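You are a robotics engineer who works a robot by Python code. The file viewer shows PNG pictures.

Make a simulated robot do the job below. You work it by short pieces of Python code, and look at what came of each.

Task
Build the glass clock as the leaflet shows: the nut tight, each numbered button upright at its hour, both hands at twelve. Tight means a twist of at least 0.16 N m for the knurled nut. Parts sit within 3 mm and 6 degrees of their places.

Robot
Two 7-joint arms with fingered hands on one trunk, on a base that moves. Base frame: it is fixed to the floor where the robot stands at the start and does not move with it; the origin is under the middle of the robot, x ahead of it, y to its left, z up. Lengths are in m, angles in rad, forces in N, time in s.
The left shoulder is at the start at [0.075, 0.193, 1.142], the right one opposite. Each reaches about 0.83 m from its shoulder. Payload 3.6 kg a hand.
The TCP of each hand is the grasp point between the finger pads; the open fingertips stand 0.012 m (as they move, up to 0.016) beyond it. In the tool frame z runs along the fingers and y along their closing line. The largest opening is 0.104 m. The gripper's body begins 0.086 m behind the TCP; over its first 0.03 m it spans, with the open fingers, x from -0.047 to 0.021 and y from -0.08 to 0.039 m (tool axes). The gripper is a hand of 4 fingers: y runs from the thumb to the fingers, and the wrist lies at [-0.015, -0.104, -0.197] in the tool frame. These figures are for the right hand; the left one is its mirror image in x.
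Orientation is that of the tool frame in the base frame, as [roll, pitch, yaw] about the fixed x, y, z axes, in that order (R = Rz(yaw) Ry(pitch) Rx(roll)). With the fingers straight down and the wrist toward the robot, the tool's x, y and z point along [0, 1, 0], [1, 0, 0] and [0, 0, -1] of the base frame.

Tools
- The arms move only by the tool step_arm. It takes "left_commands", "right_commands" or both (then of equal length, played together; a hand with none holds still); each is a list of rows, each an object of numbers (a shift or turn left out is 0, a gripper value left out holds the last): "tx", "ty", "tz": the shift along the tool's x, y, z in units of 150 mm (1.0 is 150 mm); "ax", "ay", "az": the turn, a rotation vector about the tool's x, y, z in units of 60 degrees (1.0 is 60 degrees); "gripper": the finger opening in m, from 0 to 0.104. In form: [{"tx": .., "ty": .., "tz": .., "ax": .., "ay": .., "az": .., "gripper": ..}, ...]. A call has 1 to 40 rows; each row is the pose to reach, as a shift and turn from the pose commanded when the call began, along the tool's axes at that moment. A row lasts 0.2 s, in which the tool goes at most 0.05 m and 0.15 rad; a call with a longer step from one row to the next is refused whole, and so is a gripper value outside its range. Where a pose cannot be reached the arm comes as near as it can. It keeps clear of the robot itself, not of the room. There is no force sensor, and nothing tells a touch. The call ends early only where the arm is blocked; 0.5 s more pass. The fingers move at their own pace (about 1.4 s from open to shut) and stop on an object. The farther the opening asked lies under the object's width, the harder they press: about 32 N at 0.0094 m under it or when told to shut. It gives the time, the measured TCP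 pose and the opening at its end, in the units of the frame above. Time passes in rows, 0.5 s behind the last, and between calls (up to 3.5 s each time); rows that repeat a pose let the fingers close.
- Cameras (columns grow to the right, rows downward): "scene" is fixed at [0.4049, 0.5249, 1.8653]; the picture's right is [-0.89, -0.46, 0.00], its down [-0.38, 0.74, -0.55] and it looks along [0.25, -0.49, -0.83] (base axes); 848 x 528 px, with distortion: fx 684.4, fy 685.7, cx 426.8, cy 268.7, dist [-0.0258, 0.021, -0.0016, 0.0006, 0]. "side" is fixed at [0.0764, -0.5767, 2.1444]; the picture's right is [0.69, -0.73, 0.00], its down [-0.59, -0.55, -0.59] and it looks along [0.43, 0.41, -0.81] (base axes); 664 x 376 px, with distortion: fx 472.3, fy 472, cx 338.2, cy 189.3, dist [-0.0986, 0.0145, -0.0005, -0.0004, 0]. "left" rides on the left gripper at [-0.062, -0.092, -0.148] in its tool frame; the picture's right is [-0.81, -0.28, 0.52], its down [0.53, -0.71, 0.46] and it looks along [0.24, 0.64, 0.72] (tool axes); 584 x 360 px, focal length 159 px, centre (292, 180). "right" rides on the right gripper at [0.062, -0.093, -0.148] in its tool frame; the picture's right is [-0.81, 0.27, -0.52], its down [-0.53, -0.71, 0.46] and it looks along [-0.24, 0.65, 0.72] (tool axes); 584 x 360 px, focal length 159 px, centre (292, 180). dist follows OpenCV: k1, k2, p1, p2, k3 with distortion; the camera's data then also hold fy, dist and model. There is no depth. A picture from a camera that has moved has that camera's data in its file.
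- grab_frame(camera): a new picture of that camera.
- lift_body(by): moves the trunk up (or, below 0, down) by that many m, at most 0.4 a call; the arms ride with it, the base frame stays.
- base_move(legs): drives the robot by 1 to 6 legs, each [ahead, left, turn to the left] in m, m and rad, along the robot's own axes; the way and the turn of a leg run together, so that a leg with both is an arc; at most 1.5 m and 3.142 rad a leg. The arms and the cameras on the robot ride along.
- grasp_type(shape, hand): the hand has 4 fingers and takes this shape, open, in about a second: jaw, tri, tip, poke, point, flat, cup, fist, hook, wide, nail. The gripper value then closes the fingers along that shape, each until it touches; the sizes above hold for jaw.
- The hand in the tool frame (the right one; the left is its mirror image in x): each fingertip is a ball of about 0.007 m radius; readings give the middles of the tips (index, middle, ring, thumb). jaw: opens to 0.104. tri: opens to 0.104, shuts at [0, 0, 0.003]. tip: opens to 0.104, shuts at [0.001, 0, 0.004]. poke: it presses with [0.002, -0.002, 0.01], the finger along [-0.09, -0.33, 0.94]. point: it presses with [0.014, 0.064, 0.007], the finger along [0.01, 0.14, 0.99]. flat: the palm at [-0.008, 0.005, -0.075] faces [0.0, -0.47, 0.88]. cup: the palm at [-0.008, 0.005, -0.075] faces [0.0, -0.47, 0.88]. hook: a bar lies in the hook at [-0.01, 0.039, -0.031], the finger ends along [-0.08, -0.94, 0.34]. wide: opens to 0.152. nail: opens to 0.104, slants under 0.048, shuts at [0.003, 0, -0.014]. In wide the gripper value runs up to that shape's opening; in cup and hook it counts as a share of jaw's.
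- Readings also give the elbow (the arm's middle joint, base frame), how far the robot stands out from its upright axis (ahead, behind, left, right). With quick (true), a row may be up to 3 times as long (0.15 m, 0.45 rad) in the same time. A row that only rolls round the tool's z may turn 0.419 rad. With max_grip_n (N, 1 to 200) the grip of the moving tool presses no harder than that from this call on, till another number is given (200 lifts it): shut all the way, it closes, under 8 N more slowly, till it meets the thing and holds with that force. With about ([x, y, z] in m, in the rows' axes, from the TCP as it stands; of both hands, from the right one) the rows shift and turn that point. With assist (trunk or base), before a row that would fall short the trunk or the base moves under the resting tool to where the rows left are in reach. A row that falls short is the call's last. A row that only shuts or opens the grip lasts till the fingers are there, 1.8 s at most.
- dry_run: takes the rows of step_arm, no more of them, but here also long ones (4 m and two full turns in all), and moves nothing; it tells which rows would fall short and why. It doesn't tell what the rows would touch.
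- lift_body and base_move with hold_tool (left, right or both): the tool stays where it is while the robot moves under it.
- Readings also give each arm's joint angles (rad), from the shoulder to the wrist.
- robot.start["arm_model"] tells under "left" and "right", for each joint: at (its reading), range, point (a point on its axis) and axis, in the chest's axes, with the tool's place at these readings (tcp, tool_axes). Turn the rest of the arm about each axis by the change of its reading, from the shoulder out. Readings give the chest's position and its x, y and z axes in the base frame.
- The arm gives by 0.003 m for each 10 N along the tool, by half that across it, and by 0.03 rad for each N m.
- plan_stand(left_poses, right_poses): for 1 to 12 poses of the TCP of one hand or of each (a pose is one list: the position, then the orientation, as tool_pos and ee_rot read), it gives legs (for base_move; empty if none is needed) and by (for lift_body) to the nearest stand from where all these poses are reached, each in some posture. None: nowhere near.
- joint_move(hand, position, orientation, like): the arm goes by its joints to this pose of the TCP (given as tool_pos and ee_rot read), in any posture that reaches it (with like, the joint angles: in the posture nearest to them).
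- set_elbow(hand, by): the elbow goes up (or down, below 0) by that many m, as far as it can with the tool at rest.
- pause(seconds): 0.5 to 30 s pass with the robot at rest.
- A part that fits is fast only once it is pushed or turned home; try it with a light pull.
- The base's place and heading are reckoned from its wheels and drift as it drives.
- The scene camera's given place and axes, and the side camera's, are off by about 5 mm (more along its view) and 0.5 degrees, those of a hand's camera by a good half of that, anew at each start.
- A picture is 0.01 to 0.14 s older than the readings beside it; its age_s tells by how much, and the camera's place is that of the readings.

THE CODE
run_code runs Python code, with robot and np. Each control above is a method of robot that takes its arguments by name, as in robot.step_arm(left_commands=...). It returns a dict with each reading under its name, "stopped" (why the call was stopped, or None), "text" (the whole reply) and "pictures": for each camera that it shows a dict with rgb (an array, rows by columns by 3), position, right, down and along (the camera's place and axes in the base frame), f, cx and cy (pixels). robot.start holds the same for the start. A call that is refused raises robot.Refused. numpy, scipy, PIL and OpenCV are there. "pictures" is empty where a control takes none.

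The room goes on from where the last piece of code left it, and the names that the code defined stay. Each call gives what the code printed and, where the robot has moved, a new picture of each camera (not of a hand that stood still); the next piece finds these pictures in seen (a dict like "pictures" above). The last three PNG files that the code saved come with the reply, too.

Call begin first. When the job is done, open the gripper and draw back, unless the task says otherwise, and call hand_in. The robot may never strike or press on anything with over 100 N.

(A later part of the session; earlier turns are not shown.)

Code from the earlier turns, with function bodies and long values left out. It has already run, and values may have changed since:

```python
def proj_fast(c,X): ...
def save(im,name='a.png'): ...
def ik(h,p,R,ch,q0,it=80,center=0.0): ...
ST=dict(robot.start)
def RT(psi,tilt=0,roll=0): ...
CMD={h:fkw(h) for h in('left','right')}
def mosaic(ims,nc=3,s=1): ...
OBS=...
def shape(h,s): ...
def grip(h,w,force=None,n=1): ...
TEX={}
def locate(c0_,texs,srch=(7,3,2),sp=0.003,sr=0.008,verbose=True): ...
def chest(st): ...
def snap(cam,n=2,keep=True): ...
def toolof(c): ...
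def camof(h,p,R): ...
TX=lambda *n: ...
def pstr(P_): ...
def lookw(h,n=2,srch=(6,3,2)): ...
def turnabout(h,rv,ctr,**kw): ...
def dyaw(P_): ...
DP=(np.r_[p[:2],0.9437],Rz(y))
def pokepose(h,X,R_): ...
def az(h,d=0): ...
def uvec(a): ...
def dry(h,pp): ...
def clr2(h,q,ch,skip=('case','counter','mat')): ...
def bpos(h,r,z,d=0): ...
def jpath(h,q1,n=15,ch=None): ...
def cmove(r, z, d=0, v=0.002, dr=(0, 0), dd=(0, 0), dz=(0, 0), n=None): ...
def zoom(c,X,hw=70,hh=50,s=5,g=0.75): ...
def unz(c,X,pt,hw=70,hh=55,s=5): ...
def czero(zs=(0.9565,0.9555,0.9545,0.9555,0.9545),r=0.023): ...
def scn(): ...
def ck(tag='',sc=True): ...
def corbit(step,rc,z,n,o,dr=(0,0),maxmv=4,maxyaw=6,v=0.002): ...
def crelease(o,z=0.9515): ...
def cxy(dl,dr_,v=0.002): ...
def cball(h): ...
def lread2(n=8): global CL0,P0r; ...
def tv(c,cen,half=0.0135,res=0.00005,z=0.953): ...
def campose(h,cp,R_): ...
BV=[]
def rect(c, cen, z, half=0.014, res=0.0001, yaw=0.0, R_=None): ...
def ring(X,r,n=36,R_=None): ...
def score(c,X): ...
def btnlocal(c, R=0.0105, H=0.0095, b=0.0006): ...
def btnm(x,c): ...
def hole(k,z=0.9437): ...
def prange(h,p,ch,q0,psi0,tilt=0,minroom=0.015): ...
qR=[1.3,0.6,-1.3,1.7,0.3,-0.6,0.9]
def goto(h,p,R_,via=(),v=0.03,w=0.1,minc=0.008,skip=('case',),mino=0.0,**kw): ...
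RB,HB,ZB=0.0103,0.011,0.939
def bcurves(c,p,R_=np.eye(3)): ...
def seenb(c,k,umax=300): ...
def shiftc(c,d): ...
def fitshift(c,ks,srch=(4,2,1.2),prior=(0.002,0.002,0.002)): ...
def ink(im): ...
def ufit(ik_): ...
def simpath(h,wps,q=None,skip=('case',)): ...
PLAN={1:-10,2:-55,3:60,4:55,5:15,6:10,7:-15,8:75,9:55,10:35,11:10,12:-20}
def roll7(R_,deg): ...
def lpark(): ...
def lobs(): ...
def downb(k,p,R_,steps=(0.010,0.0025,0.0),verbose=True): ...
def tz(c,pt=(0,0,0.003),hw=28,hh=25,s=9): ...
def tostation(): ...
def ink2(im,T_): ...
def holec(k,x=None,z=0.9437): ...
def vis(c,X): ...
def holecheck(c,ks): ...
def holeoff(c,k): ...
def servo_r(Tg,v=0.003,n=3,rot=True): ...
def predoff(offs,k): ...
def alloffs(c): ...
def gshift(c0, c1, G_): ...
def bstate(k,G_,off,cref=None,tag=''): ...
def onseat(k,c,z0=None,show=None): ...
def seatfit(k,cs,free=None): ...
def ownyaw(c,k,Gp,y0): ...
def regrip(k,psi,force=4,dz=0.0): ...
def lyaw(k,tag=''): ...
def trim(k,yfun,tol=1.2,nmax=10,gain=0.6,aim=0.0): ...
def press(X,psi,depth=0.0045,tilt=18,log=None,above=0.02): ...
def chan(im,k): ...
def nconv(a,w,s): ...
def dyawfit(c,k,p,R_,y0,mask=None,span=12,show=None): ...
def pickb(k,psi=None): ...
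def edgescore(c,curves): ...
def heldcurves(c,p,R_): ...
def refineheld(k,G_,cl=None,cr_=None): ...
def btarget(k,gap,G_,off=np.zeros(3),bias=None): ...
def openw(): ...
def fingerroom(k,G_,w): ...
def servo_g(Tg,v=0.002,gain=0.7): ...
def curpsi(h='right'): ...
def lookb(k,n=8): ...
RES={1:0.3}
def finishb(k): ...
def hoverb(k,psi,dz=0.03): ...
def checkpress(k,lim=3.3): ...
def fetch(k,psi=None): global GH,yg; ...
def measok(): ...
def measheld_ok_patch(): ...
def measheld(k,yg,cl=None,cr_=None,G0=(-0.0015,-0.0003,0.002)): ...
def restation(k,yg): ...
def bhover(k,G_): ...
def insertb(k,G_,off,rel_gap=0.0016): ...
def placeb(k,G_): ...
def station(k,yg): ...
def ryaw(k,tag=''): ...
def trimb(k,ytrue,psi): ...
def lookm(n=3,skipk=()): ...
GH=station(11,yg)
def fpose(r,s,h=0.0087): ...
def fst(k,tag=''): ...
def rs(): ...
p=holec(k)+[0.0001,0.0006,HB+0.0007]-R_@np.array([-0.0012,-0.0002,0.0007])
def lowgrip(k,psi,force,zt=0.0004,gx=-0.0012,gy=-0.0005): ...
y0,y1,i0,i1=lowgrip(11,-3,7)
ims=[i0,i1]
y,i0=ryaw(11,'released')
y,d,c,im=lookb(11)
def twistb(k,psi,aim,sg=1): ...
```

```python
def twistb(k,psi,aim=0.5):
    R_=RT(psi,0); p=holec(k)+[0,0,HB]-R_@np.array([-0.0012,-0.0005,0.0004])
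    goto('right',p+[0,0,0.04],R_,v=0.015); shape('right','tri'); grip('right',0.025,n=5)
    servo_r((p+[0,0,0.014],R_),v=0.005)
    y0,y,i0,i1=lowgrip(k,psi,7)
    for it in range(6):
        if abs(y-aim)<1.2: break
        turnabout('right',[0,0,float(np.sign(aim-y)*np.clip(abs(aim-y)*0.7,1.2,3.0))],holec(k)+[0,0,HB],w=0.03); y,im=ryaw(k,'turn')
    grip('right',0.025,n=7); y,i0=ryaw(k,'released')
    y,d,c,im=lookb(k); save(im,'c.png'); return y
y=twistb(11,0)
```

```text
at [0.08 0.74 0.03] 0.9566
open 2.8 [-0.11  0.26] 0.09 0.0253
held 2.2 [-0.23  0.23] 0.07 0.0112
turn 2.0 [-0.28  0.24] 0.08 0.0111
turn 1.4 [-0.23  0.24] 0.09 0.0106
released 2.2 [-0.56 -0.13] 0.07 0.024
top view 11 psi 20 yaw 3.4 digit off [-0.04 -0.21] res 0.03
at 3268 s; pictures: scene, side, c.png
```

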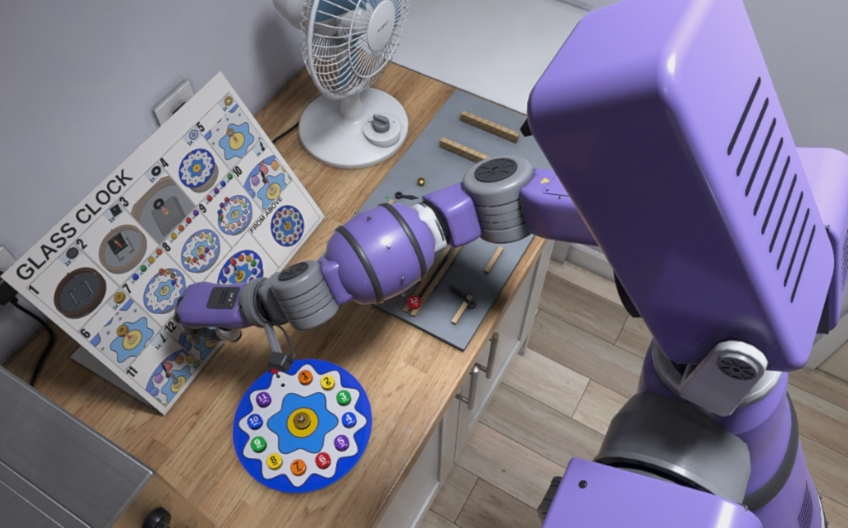

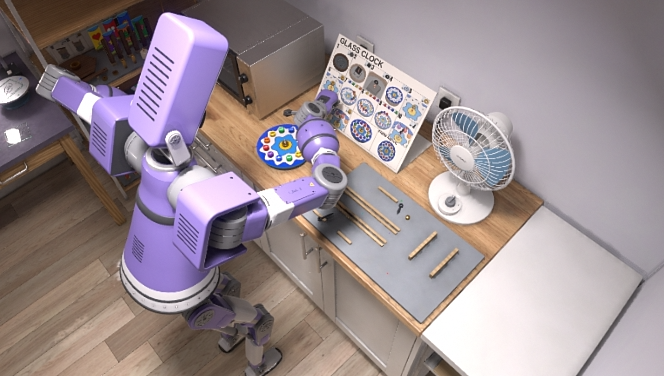

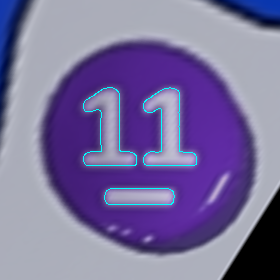

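```python
import inspect
im=finishb(11); save(im,'c.png'); print(RES)
```

```text
press: ball over top [0.5 0.3 7.8] lag [ 0.4 -0.8 -5.4] [-0.2 -0.8 -4. ]
top view 11 psi 20 yaw 3.2 digit off [0.2  0.08] res 0.03
{1: 0.3, 2: np.float64(2.97823045059416), 3: np.float64(-0.4452842415715931), 4: np.float64(-0.3161441855540815), 5: np.float64(-1.2736745857010572), 6: np.float64(2.68980196000091), 7: np.float64(0.4523603779621272), 8: np.float64(-1.5881535038326322), 9: np.float64(2.0770573562211703), 10: np.float64(1.2433032187361095), 11: np.float64(3.245123889568311)}
at 3278 s; pictures: scene, side, c.png
```

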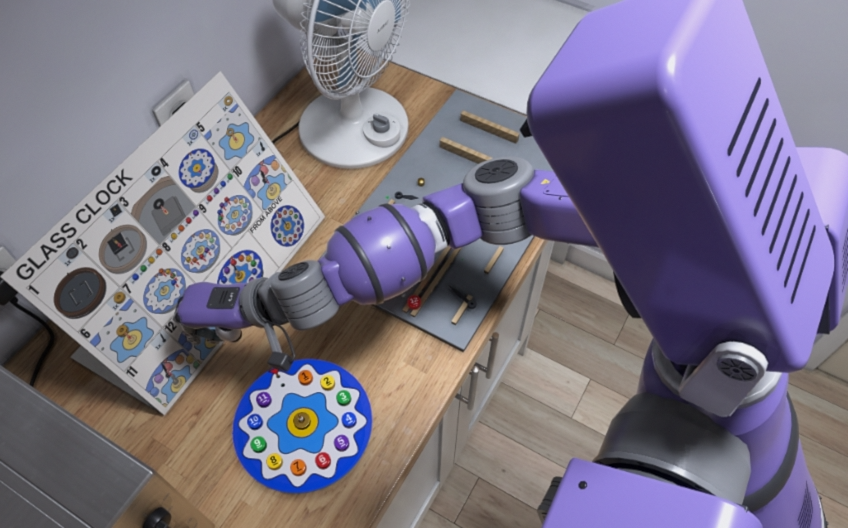

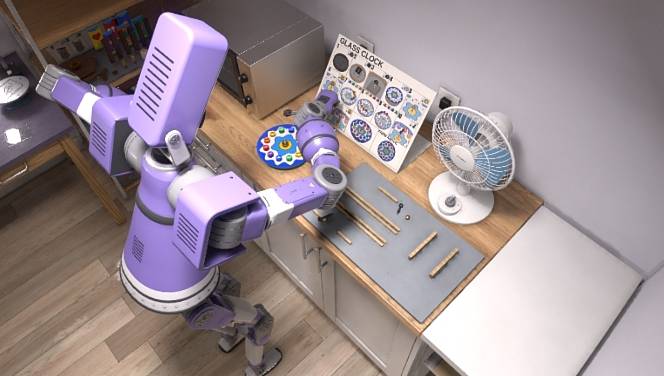

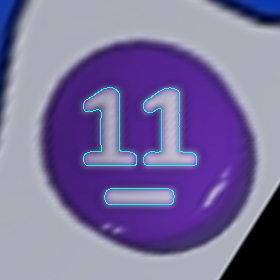

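```python
c=lookw('right',6)
yd=dyaw(DP); PINP=DP[0]+0.082*uvec(yd)
im=zoom(c,PINP,40,30,8); 
cs=scn() if False else None
s=snap('scene',6)
save(im,'a.png'); save(c['rgb'],'b.png')
```

```text
at 3278 s; pictures: a.png, b.png
```

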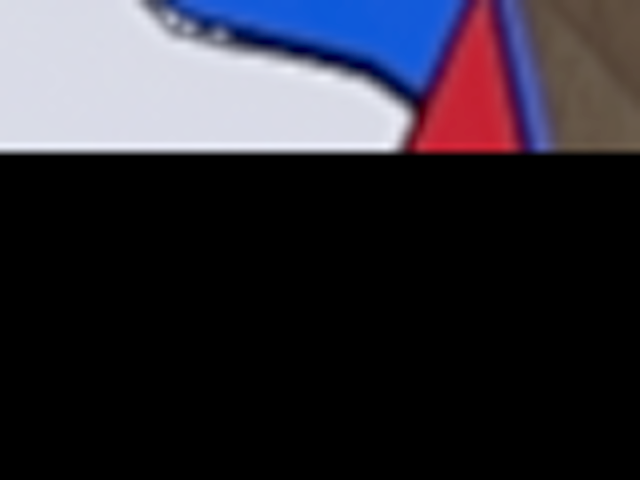

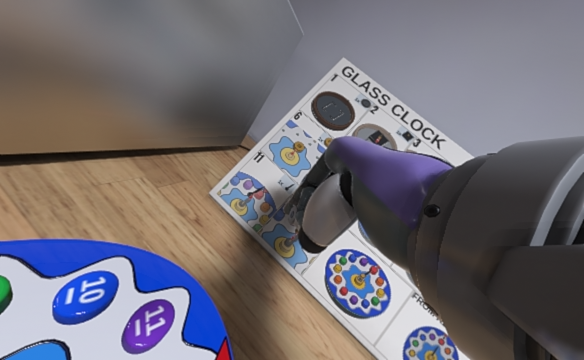

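```python
X=holec(12); psi=0; R_=RT(psi,25); cp=X-0.06*uvec(psi)-0.03*uvec(psi+90); cp[2]=0.992+0.148*np.cos(np.radians(25))-0.092*np.sin(np.radians(25))
P__=campose('right',cp,R_); print(pstr(*P__) if False else P__[0], proj_fast(camof('right',*P__),np.array([X,PINP])))
```

```text
[0.8573 0.1646 0.992 ] [[123.9319 270.3067]
 [154.7172 256.4472]]
at 3278 s; pictures: none, as the robot has not moved
```

```python
goto('right',*P__,v=0.025)
c=lookw('right',8)
save(zoom(c,PINP,70,50,6),'a.png'); save(c['rgb'],'b.png')
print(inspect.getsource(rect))
save(rect(c,PINP,DP[0][2],0.025,0.0001,yd),'c.png')
```

```text
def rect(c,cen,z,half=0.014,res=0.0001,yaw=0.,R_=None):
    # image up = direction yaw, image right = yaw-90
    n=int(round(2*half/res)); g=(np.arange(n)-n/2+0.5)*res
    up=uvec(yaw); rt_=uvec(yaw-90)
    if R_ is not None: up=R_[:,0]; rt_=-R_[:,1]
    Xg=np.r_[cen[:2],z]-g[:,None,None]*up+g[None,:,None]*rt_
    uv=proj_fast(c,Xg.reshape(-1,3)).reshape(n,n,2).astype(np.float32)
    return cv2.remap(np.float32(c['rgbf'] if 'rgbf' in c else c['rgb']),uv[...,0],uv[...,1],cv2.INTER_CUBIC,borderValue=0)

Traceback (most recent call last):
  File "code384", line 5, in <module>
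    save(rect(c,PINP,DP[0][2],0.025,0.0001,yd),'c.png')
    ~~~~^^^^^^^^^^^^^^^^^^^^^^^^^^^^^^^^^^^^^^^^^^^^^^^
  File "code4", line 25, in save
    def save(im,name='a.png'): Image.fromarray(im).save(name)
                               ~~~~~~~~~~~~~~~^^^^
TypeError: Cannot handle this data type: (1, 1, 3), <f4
at 3280 s; pictures: scene, right, side, a.png, b.png
```

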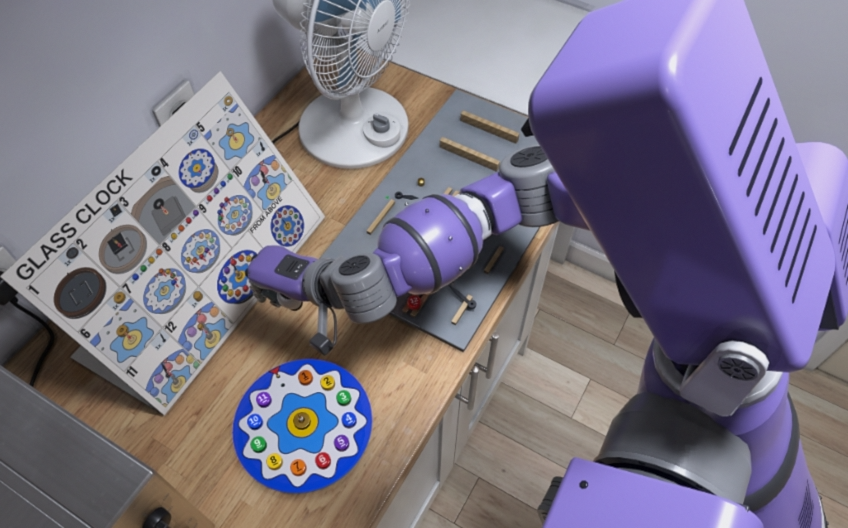

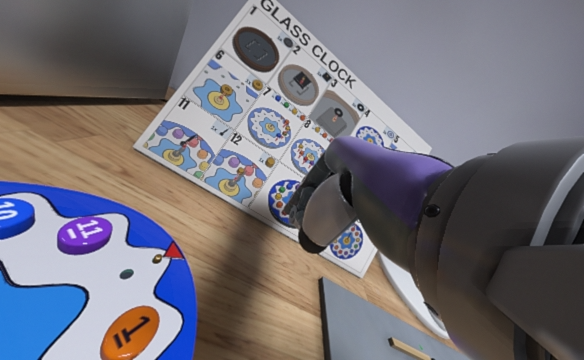

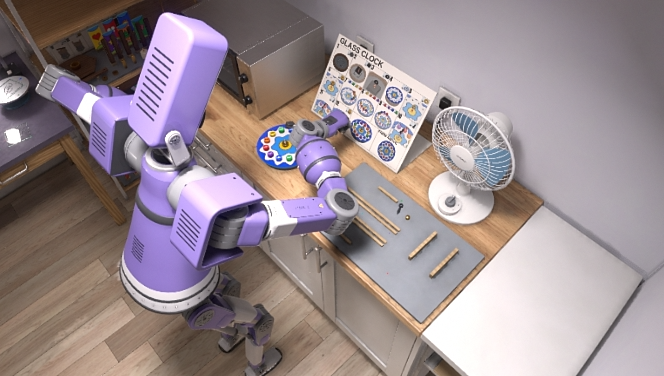

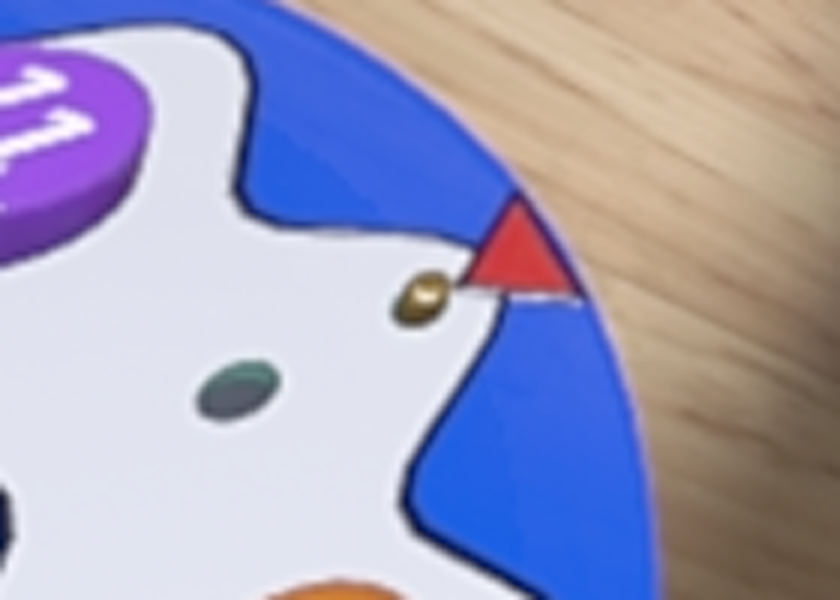

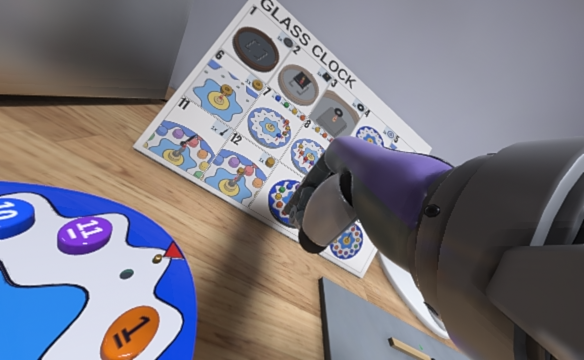

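```python
PLAN[12]=-29
fetch(12); print(station.ok, GH[0])
```

```text
None (h, p, ch, q0, psi0, tilt=0, minroom=0.015)
 at [ 0.5  0.6 -0.2]
picked 12 psi -36.6 w 0.0137 0.014 (array([-0.  , -0.04]), np.float64(0.99))
dial (left cam) [0.7144 0.2909 0.9444] -31.1
held 12 in tool [-2.1  0.3  1.6] tilt [1.4 0.3] edge 38.9 yaw -6.4 expected -5.2 digit off [-0.04  0.02] res 0.08
 refine: left -0.2 [-0.06  0.01] own 0.3 [-0.08  0.2 ] 0.08 -> dG [ 0.02 -0.06  0.07] miss px [0.32 0.  ]
[1.642, 0.436, -1.66, 1.974, 0.873, -1.03, 0.873]
True [-0.0021  0.0002  0.0016]
at 3301 s; pictures: scene, right, left, side, a.png, b.png
```

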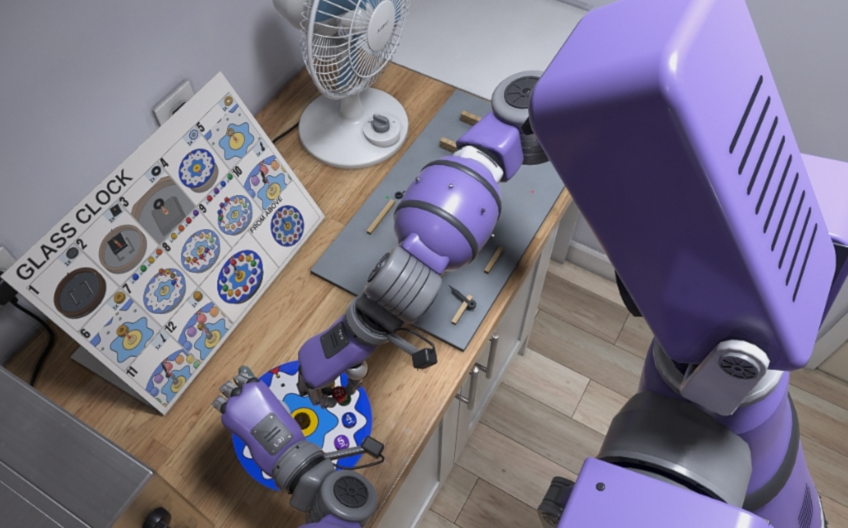

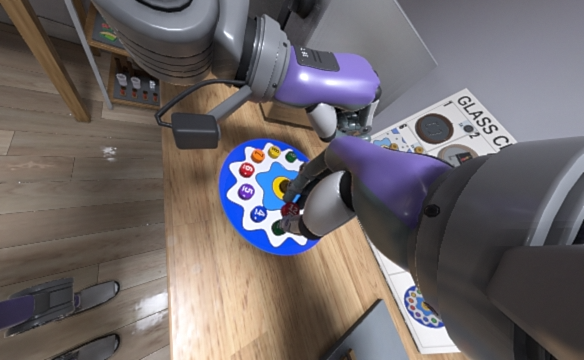

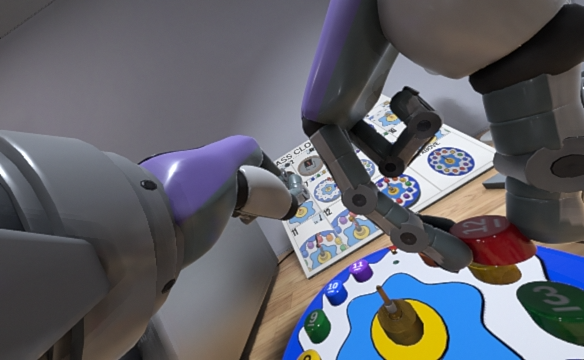

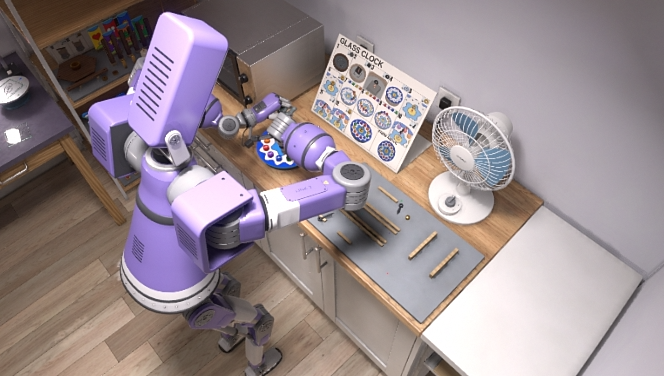

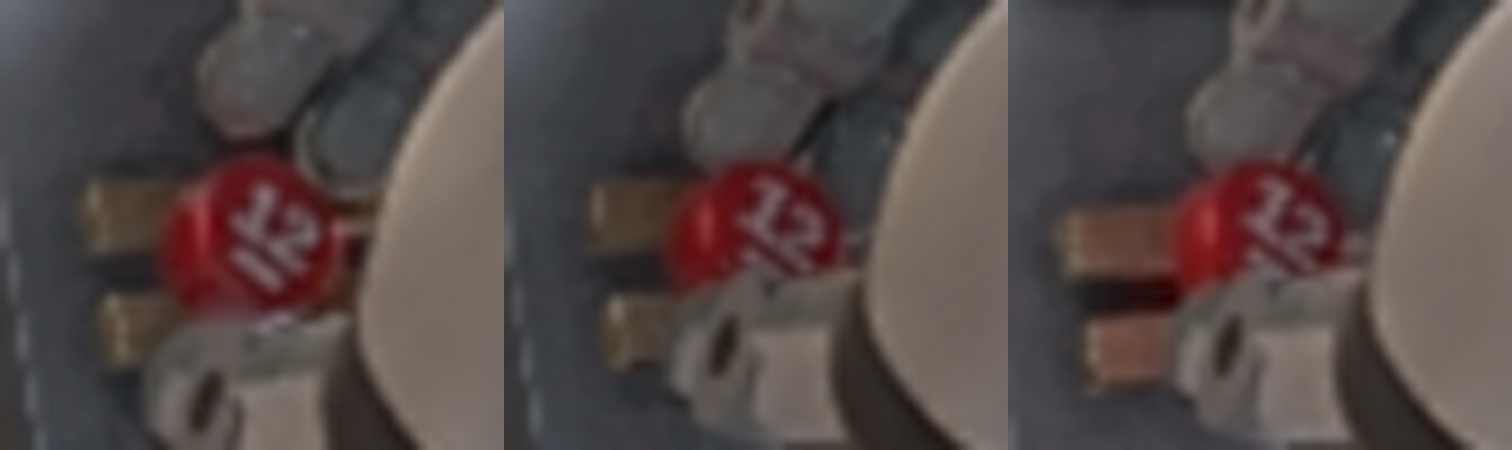

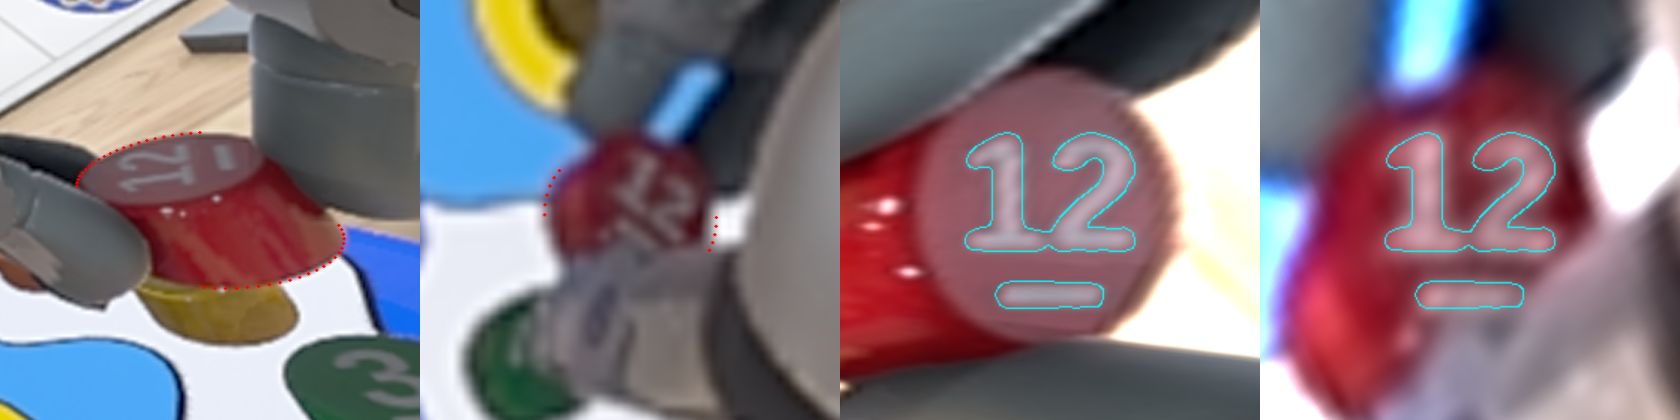

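```python
assert station.ok
y=placeb(12,GH)
```

```text
open to 0.022 finger room (np.float64(13.7), 'thumb', 1)
psi -24.8
{12: [0.03, 0.55]}
off [0.03 0.55 0.  ]
above(5) peg xy err [-0.38 -0.2 ] gap 4.5 yaw err 0.4 w 0.014 
 in peg xy err [0.14 0.45] gap 3.9 yaw err 0.4 w 0.014 (array([ 0., -0.]), np.float64(1.0))
 in peg xy err [-0.06 -0.09] gap 2.6 yaw err 0.4 w 0.014 (array([ 0., -0.]), np.float64(1.0))
 in peg xy err [ 0.18 -0.08] gap 1.0 yaw err 0.4 w 0.0141 (array([ 0.02, -0.03]), np.float64(1.0))
released: yaw 2.8 [-0.37  0.48] 0.07
at 3317 s; pictures: scene, right, left, side, a.png
```

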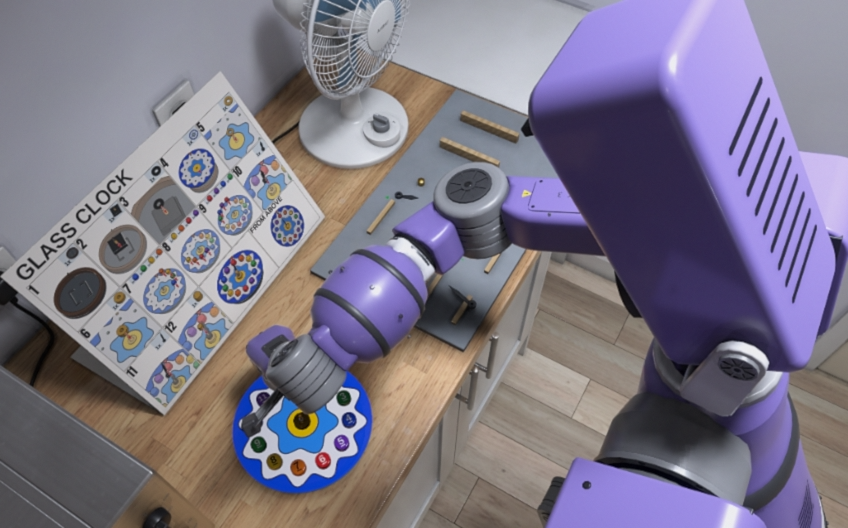

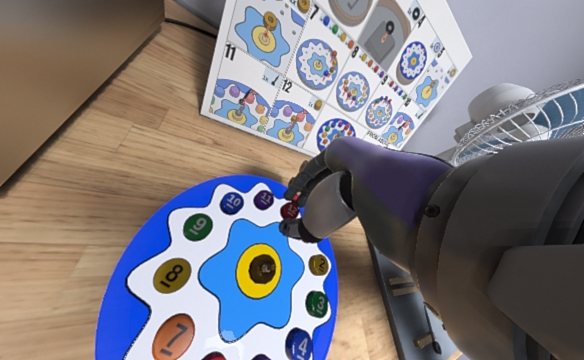

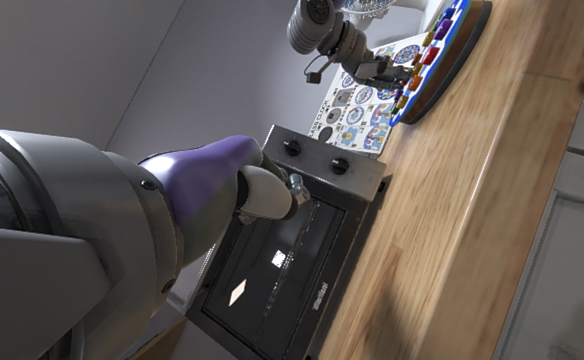

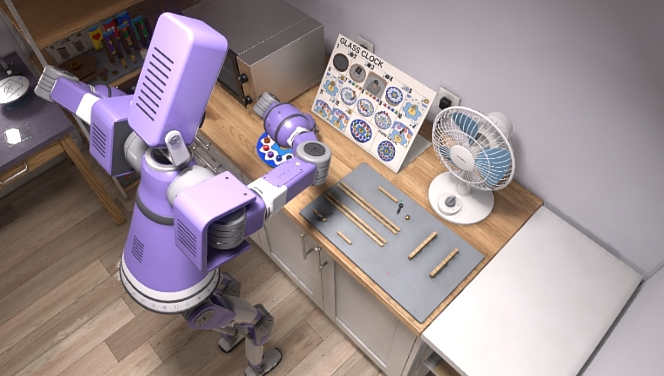

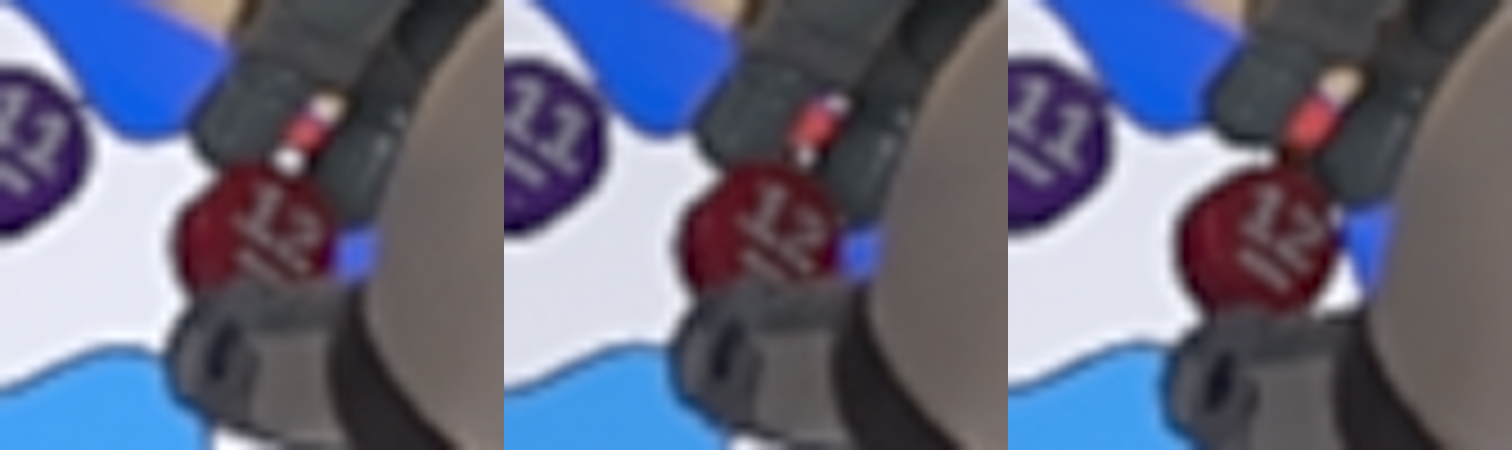

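```python
checkpress(12,lim=3.6); print(RES[12])
```

```text
top view 12 psi 20 yaw 3.5 digit off [-0.26  0.22] res 0.04
press: ball over top [ 0.  -1.3  7.6] lag [-0.1  0.2 -5.2] [-0.3  0.1 -5.7]
top view 12 psi 20 yaw 3.6 digit off [-0.02 -0.08] res 0.04
3.5574432297681167
at 3334 s; pictures: scene, right, side, c.png
```

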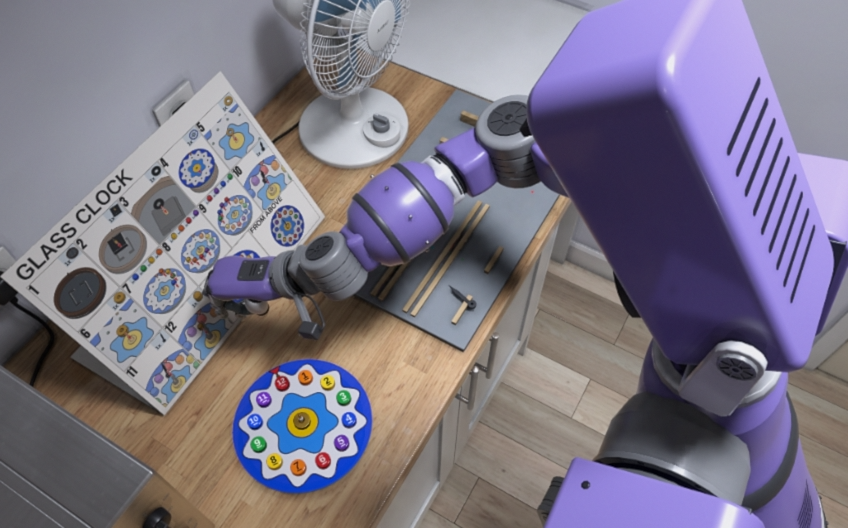

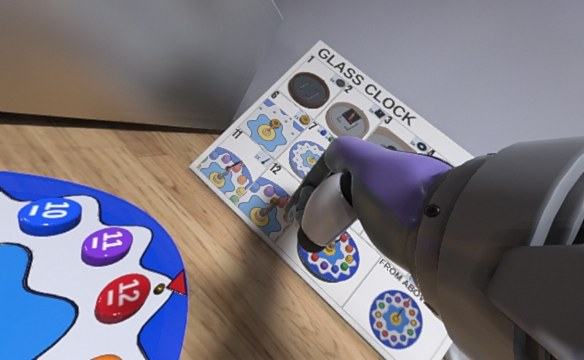

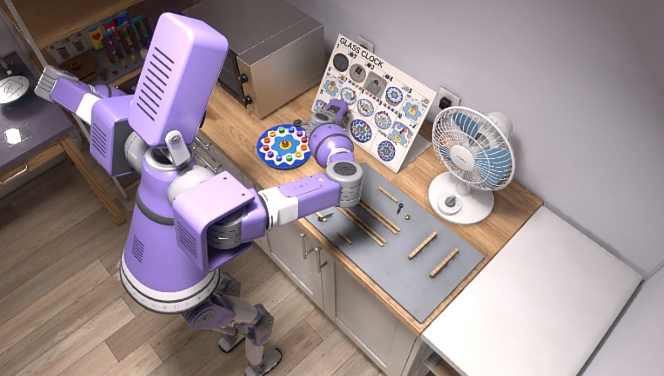

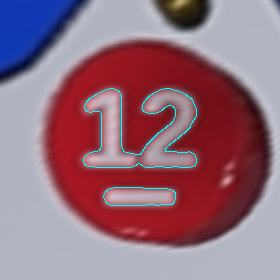

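```python
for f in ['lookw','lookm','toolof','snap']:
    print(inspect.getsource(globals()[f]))
print(TEX.keys()); 
for k,v in TEX.items():
    print(k, {a:(b.shape if hasattr(b,'shape') and b.size>9 else b) for a,b in v.items()} if isinstance(v,dict) else type(v))
ims=[zoom(BV[i],np.array([0.787,-0.152,0.923]),50,40,6) for i in (2,3,4,5)]
save(mosaic(ims,2),'a.png')
ims=[zoom(BV[i],np.array([0.61,-0.003,0.93]),70,55,4) for i in (0,1)]
save(mosaic(ims,2),'b.png')
```

```text
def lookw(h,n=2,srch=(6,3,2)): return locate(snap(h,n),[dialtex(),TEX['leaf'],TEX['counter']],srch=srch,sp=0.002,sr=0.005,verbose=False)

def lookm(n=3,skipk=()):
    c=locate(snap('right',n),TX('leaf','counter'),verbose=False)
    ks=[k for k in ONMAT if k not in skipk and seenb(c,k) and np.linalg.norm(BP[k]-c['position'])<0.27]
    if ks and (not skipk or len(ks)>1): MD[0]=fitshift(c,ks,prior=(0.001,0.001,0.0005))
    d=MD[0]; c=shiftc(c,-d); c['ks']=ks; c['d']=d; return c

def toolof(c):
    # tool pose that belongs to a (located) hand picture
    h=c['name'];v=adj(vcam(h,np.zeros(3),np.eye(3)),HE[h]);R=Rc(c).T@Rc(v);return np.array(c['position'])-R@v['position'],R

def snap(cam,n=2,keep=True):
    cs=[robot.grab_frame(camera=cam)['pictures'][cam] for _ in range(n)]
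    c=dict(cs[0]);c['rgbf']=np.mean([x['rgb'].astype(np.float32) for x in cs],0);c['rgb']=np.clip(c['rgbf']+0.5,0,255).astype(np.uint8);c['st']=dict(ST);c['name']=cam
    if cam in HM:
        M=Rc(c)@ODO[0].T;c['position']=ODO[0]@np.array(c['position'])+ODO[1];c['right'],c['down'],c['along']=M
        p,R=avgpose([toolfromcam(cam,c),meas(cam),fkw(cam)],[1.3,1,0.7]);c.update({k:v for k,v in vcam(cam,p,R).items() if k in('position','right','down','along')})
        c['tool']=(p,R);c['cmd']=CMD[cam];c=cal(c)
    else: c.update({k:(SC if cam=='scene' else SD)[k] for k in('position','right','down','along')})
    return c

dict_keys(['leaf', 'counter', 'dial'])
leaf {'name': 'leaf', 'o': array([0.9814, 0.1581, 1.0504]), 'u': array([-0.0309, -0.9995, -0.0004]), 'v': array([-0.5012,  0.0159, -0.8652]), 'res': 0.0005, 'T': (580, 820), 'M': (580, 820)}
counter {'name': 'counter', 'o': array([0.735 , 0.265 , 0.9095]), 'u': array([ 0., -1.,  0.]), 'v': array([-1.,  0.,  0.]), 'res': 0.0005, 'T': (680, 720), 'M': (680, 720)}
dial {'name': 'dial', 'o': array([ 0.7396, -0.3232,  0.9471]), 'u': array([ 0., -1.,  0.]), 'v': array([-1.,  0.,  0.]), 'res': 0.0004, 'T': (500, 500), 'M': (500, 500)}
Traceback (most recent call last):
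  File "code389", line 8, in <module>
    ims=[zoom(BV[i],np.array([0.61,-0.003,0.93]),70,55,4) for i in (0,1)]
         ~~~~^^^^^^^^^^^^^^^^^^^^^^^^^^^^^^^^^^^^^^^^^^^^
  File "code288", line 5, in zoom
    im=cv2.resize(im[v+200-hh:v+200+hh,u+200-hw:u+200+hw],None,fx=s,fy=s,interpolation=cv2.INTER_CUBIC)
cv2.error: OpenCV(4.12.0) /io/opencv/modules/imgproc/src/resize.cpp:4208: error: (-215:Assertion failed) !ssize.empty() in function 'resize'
at 3334 s; pictures: a.png
```

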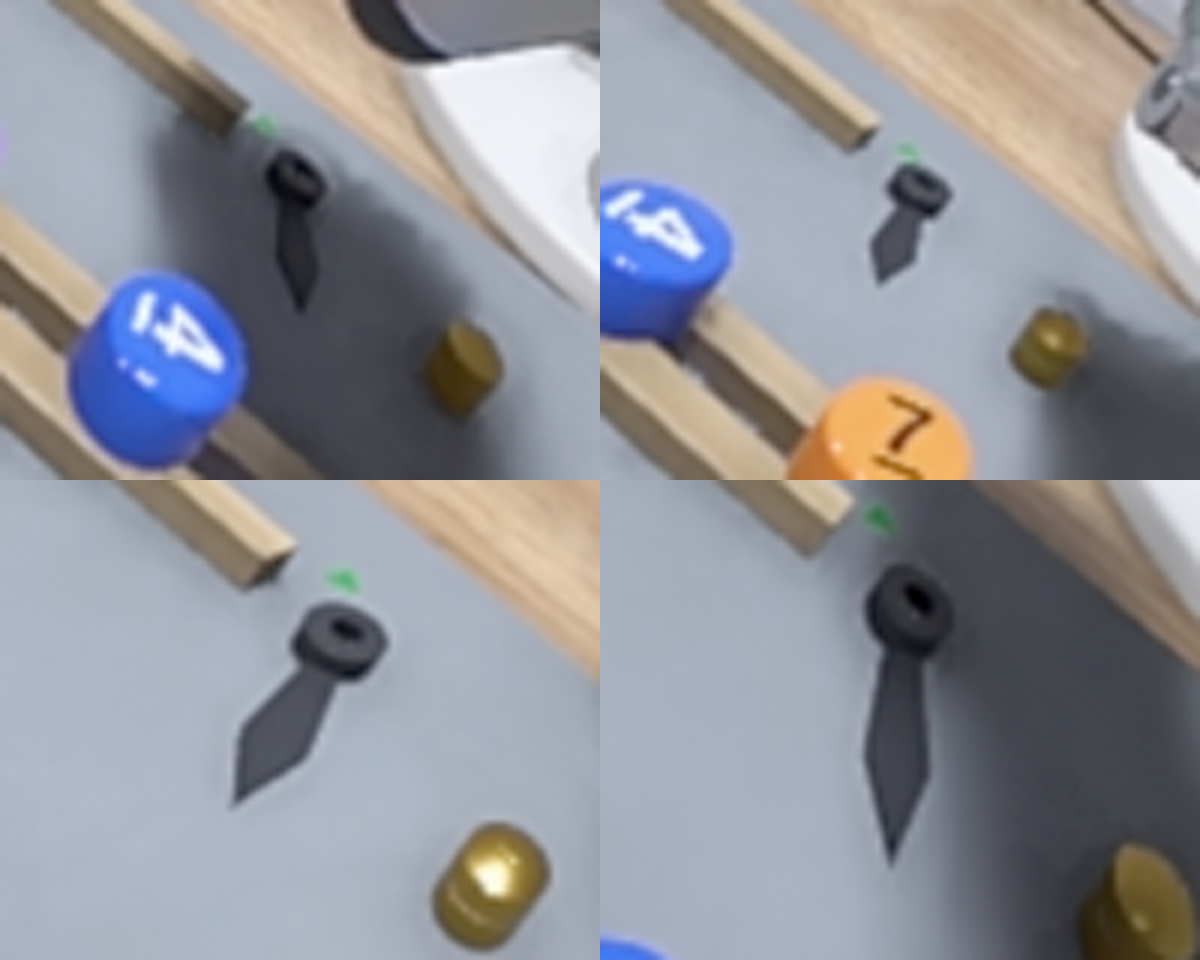

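```python
T_=TEX['leaf']['T']; print(T_.dtype,T_.min(),T_.max())
def lookpose(X,psi,fw,lf_,tilt=25,zt=0.965):
    R_=RT(psi,tilt); cp=np.array(X,float)-fw*uvec(psi)-lf_*uvec(psi+90); cp[2]=zt+0.148*np.cos(np.radians(tilt))-0.092*np.sin(np.radians(tilt))
    return campose('right',cp,R_)
HH=np.array([0.802,-0.145,0.9265]); ch=chest(ST); q0=np.array(ST['right_joint angles'])
for psi in (-40,-20,0,20,40,60,80,100):
  for tilt in (0,25):
    for fw,lf_ in ((0.045,0.02),):
        P__=lookpose(HH,psi,fw,lf_,tilt,zt=0.955); cc=camof('right',*P__)
        q,e,m=ik('right',*P__,ch,np.array(qR),it=60,center=0.05)
        print(psi,tilt,np.round(P__[0],3),np.round(cc['position'],3),np.round(proj_fast(cc,np.array([HH]))[0]),round(e,4),round(m,2),clr2('right',q,ch,('case',)))
```

```text
float32 0.2673247 1.675139
-40 0 [ 0.785 -0.238  0.955] [ 0.754 -0.132  1.101] [192. 217.] 0.0 0.75 (0.022, 'mat/fing')
-40 25 [ 0.827 -0.273  0.955] [ 0.754 -0.132  1.048] [123. 287.] 0.0 0.86 (0.026, 'fan/fing')
-20 0 [ 0.818 -0.238  0.955] [ 0.752 -0.149  1.101] [192. 217.] 0.0 1.02 (0.006, 'fan/fing')
-20 25 [ 0.869 -0.257  0.955] [ 0.753 -0.149  1.048] [123. 287.] 0.0 1.04 (0.006, 'fan/fing')
0 0 [ 0.849 -0.227  0.955] [ 0.756 -0.166  1.101] [192. 217.] 0.0 1.12 (0.005, 'fan/fing')
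0 25 [ 0.903 -0.227  0.955] [ 0.757 -0.166  1.048] [123. 287.] 0.0 1.22 (-0.009, 'fan/fing')
20 0 [ 0.874 -0.206  0.955] [ 0.766 -0.18   1.101] [192. 217.] 0.0 0.96 (-0.014, 'fan/palm')
20 25 [ 0.925 -0.188  0.955] [ 0.767 -0.18   1.048] [123. 287.] 0.0 0.4 (-0.012, 'fan/palm')
40 0 [ 0.891 -0.178  0.955] [ 0.78  -0.19   1.101] [192. 217.] 0.0 0.57 (-0.025, 'fan/palm')
40 25 [ 0.932 -0.143  0.955] [ 0.781 -0.19   1.048] [123. 287.] 0.0 0.39 (-0.026, 'fan/palm')
60 0 [ 0.897 -0.145  0.955] [ 0.797 -0.195  1.101] [192. 217.] 0.0148 0.1 (-0.027, 'fan/hand')
60 25 [ 0.923 -0.099  0.955] [ 0.798 -0.194  1.048] [123. 287.] 0.0239 0.14 (-0.01, 'fan/hand')
80 0 [ 0.891 -0.113  0.955] [ 0.815 -0.194  1.101] [192. 217.] 0.0331 0.0 (-0.035, 'fan/fore')
80 25 [ 0.9   -0.06   0.955] [ 0.815 -0.193  1.048] [123. 287.] 0.05 0.13 (-0.016, 'fan/fore')
100 0 [ 0.875 -0.084  0.955] [ 0.83  -0.186  1.101] [192. 217.] 0.0413 0.13 (-0.044, 'fan/fore')
100 25 [ 0.865 -0.031  0.955] [ 0.83  -0.185  1.048] [123. 287.] 0.0626 0.09 (-0.027, 'fan/fore')
at 3334 s; pictures: none, as the robot has not moved
```

```python
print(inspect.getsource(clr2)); 
try: print(OBS)
except Exception as e: print(e)
T_=TEX['leaf']['T']; im=np.clip(T_/1.5,0,1); save((im*255).astype(np.uint8)[300:580,:],'a.png')
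```

```text
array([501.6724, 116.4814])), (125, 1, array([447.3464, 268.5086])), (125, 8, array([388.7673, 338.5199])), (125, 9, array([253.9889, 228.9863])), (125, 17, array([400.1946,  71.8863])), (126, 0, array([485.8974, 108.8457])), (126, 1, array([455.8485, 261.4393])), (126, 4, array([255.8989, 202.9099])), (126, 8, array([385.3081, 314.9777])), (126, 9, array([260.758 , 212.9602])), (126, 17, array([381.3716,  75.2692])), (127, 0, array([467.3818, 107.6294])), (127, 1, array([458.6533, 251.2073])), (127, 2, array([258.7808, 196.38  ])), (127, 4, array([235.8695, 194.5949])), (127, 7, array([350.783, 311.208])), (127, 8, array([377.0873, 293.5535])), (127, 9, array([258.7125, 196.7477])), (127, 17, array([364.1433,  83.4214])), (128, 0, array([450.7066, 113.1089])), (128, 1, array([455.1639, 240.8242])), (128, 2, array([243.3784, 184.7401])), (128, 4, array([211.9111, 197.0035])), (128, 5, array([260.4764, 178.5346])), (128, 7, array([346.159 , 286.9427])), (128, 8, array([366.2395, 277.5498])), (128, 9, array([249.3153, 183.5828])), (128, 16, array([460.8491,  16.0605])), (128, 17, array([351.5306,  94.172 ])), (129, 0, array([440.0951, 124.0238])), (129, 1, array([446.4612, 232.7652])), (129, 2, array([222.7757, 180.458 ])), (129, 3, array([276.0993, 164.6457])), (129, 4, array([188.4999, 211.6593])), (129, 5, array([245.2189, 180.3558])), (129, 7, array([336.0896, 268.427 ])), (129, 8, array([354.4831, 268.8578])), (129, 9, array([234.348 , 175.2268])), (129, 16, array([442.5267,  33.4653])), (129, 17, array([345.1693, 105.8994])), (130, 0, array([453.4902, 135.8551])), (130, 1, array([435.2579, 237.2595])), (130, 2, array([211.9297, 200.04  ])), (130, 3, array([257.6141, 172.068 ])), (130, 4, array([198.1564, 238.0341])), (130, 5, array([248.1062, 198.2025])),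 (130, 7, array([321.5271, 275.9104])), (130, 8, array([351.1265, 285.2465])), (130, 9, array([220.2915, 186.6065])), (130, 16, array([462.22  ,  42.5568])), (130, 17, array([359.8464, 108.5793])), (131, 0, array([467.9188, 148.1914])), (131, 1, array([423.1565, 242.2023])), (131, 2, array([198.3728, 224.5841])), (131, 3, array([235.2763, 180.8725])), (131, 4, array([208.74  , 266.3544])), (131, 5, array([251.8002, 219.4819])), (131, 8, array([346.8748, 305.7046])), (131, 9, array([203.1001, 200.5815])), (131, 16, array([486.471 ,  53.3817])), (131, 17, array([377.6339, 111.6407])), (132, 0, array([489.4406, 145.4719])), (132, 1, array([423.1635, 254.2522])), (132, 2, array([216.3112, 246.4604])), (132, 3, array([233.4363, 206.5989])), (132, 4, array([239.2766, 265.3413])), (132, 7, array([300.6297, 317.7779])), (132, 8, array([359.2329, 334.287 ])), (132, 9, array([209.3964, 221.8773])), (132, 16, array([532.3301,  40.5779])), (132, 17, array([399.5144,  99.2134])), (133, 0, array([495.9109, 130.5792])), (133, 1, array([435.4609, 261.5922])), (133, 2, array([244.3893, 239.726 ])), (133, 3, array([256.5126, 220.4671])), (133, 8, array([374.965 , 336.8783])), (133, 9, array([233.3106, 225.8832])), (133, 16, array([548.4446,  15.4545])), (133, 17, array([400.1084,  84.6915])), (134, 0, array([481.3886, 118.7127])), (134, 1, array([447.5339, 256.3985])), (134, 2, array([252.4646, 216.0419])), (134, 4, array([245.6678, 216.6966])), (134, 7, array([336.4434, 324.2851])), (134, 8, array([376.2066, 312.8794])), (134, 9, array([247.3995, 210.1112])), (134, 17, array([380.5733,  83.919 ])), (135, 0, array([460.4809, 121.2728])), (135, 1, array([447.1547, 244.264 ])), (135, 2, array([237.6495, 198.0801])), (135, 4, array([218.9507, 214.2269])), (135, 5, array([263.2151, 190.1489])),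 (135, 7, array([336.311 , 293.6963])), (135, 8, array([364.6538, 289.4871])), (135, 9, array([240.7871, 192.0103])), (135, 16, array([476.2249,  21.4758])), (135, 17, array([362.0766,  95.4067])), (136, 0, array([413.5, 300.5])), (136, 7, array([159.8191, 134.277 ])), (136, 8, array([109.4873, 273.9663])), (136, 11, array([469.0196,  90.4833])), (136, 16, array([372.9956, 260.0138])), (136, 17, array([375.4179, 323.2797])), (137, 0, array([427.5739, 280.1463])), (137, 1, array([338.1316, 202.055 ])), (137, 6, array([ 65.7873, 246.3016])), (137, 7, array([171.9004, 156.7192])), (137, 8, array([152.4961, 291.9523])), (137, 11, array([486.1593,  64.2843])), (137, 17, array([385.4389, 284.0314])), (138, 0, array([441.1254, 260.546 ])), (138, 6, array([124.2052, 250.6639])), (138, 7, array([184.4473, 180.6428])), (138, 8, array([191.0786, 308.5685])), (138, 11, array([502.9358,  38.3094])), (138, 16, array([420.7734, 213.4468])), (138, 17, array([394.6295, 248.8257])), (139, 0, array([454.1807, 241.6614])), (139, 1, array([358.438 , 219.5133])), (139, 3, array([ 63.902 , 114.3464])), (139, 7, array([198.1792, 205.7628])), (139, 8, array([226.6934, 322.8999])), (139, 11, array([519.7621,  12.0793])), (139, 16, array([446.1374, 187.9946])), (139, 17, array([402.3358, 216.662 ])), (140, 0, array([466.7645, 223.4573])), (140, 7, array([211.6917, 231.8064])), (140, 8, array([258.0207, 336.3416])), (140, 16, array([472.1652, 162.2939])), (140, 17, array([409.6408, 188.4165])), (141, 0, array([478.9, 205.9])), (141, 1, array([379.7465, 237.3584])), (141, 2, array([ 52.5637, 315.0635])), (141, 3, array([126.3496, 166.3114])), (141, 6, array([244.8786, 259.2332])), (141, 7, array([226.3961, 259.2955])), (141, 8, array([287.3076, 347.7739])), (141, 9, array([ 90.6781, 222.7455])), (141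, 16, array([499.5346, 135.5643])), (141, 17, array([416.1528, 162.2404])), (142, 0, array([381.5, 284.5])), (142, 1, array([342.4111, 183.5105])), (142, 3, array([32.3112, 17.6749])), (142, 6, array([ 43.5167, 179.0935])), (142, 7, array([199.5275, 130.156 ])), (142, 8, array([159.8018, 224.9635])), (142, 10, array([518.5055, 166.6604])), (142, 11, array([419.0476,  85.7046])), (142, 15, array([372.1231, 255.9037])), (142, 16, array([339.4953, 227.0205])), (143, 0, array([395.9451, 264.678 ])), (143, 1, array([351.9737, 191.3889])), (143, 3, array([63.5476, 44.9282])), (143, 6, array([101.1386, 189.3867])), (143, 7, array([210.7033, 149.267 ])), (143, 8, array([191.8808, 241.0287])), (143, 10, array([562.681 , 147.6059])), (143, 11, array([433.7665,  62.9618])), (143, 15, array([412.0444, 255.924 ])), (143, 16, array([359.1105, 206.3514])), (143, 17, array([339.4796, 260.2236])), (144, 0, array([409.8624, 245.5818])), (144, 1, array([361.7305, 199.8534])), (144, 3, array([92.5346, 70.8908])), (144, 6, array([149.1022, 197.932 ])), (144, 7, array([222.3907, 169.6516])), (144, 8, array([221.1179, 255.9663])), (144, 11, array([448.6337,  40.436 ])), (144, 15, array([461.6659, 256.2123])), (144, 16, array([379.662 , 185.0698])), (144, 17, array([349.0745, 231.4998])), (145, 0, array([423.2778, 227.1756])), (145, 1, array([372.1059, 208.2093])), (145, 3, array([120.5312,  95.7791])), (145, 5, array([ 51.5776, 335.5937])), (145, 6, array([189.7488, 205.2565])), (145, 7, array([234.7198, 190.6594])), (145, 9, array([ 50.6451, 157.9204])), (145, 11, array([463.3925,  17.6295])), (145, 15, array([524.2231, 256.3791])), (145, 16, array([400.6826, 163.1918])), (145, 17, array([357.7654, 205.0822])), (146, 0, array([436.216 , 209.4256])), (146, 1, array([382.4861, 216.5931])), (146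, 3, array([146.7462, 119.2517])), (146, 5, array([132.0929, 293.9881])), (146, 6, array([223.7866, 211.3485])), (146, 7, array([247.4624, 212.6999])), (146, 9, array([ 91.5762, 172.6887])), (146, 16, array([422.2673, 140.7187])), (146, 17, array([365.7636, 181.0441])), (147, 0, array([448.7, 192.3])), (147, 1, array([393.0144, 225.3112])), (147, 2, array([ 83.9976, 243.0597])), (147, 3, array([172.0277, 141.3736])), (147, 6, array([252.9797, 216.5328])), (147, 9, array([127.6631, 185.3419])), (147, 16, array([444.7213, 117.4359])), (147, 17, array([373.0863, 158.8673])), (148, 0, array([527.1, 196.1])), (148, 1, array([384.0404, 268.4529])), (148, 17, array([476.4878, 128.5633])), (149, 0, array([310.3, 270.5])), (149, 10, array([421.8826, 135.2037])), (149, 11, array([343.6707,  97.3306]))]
at 3334 s; pictures: a.png
```

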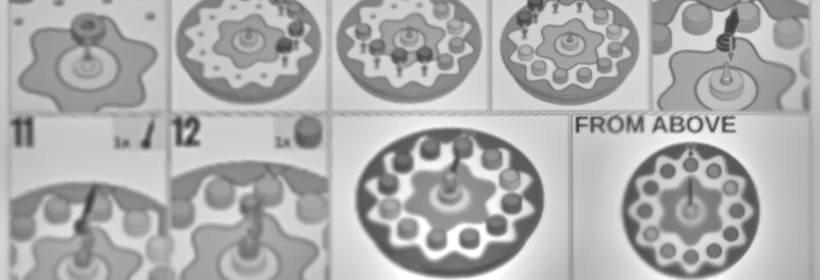

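```python
for psi in (-80,-60,-40):
  for tilt in (25,):
    for fw,lf_ in ((0.045,0.02),(0.03,0.0),(0.05,0.04)):
        P__=lookpose(HH,psi,fw,lf_,tilt,zt=0.968); cc=camof('right',*P__)
        q,e,m=ik('right',*P__,ch,np.array(qR),it=60,center=0.05)
        print(psi,tilt,np.round(P__[0],3),np.round(cc['position'],3),np.round(proj_fast(cc,np.array([HH,[0.781,-0.189,0.93]]))).tolist(),round(e,4),round(m,2),clr2('right',q,ch,('case',)))
```

```text
-80 25 [ 0.739 -0.259  0.968] [ 0.774 -0.105  1.061] [[119.0, 298.0], [207.0, 253.0]] 0.0 0.05 (0.045, 'mat/fing')
-80 25 [ 0.761 -0.27   0.968] [ 0.796 -0.116  1.061] [[133.0, 346.0], [222.0, 281.0]] 0.0 0.11 (0.045, 'mat/fing')
-80 25 [ 0.718 -0.257  0.968] [ 0.753 -0.103  1.061] [[88.0, 275.0], [187.0, 237.0]] 0.0 0.02 (0.045, 'mat/fing')
-60 25 [ 0.781 -0.273  0.968] [ 0.762 -0.117  1.061] [[119.0, 298.0], [214.0, 273.0]] 0.0 0.41 (0.045, 'mat/fing')
-60 25 [ 0.806 -0.276  0.968] [ 0.786 -0.12   1.061] [[133.0, 346.0], [231.0, 305.0]] 0.0 0.46 (0.045, 'mat/fing')
-60 25 [ 0.762 -0.279  0.968] [ 0.742 -0.122  1.061] [[88.0, 275.0], [192.0, 257.0]] 0.0 0.4 (0.045, 'mat/fing')
-40 25 [ 0.827 -0.273  0.968] [ 0.754 -0.132  1.061] [[119.0, 298.0], [213.0, 300.0]] 0.0 0.84 (0.037, 'fan/fing')
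-40 25 [ 0.851 -0.267  0.968] [ 0.779 -0.127  1.061] [[133.0, 346.0], [232.0, 338.0]] 0.0 0.86 (0.022, 'fan/fing')
-40 25 [ 0.81  -0.285  0.968] [ 0.738 -0.144  1.061] [[88.0, 275.0], [189.0, 281.0]] 0.0 0.81 (0.045, 'mat/fing')
at 3334 s; pictures: none, as the robot has not moved
```

```python
def lookc(n=8): return locate(snap('right',n),TX('leaf','counter'),verbose=False)
p0=CMD['right'][0]
goto('right',np.array([0.80,0.12,1.02]),RT(10,0),v=0.025)
goto('right',np.array([0.76,-0.2,1.02]),RT(-40,0),v=0.03)
HV=[]
for psi,fw,lf_ in ((-40,0.045,0.02),(-40,0.055,0.05),(-60,0.03,0.005),(-60,0.06,0.04)):
    P__=lookpose(HH,psi,fw,lf_,25,zt=0.972); goto('right',*P__,v=0.02)
    c=lookc(10); HV.append(c); print(c['ok'],np.round(c.get('d',np.zeros(6))*1e3,1),np.round(np.sqrt(np.diag(c['cov']))*1e3,2) if c['ok'] else '')
save(mosaic([zoom(c,np.array([0.787,-0.160,0.923]),70,55,5) for c in HV],2),'a.png')
```

```text
False [0. 0. 0. 0. 0. 0.] 
False [0. 0. 0. 0. 0. 0.] 
False [0. 0. 0. 0. 0. 0.] 
False [0. 0. 0. 0. 0. 0.]
at 3344 s; pictures: scene, right, side, a.png
```

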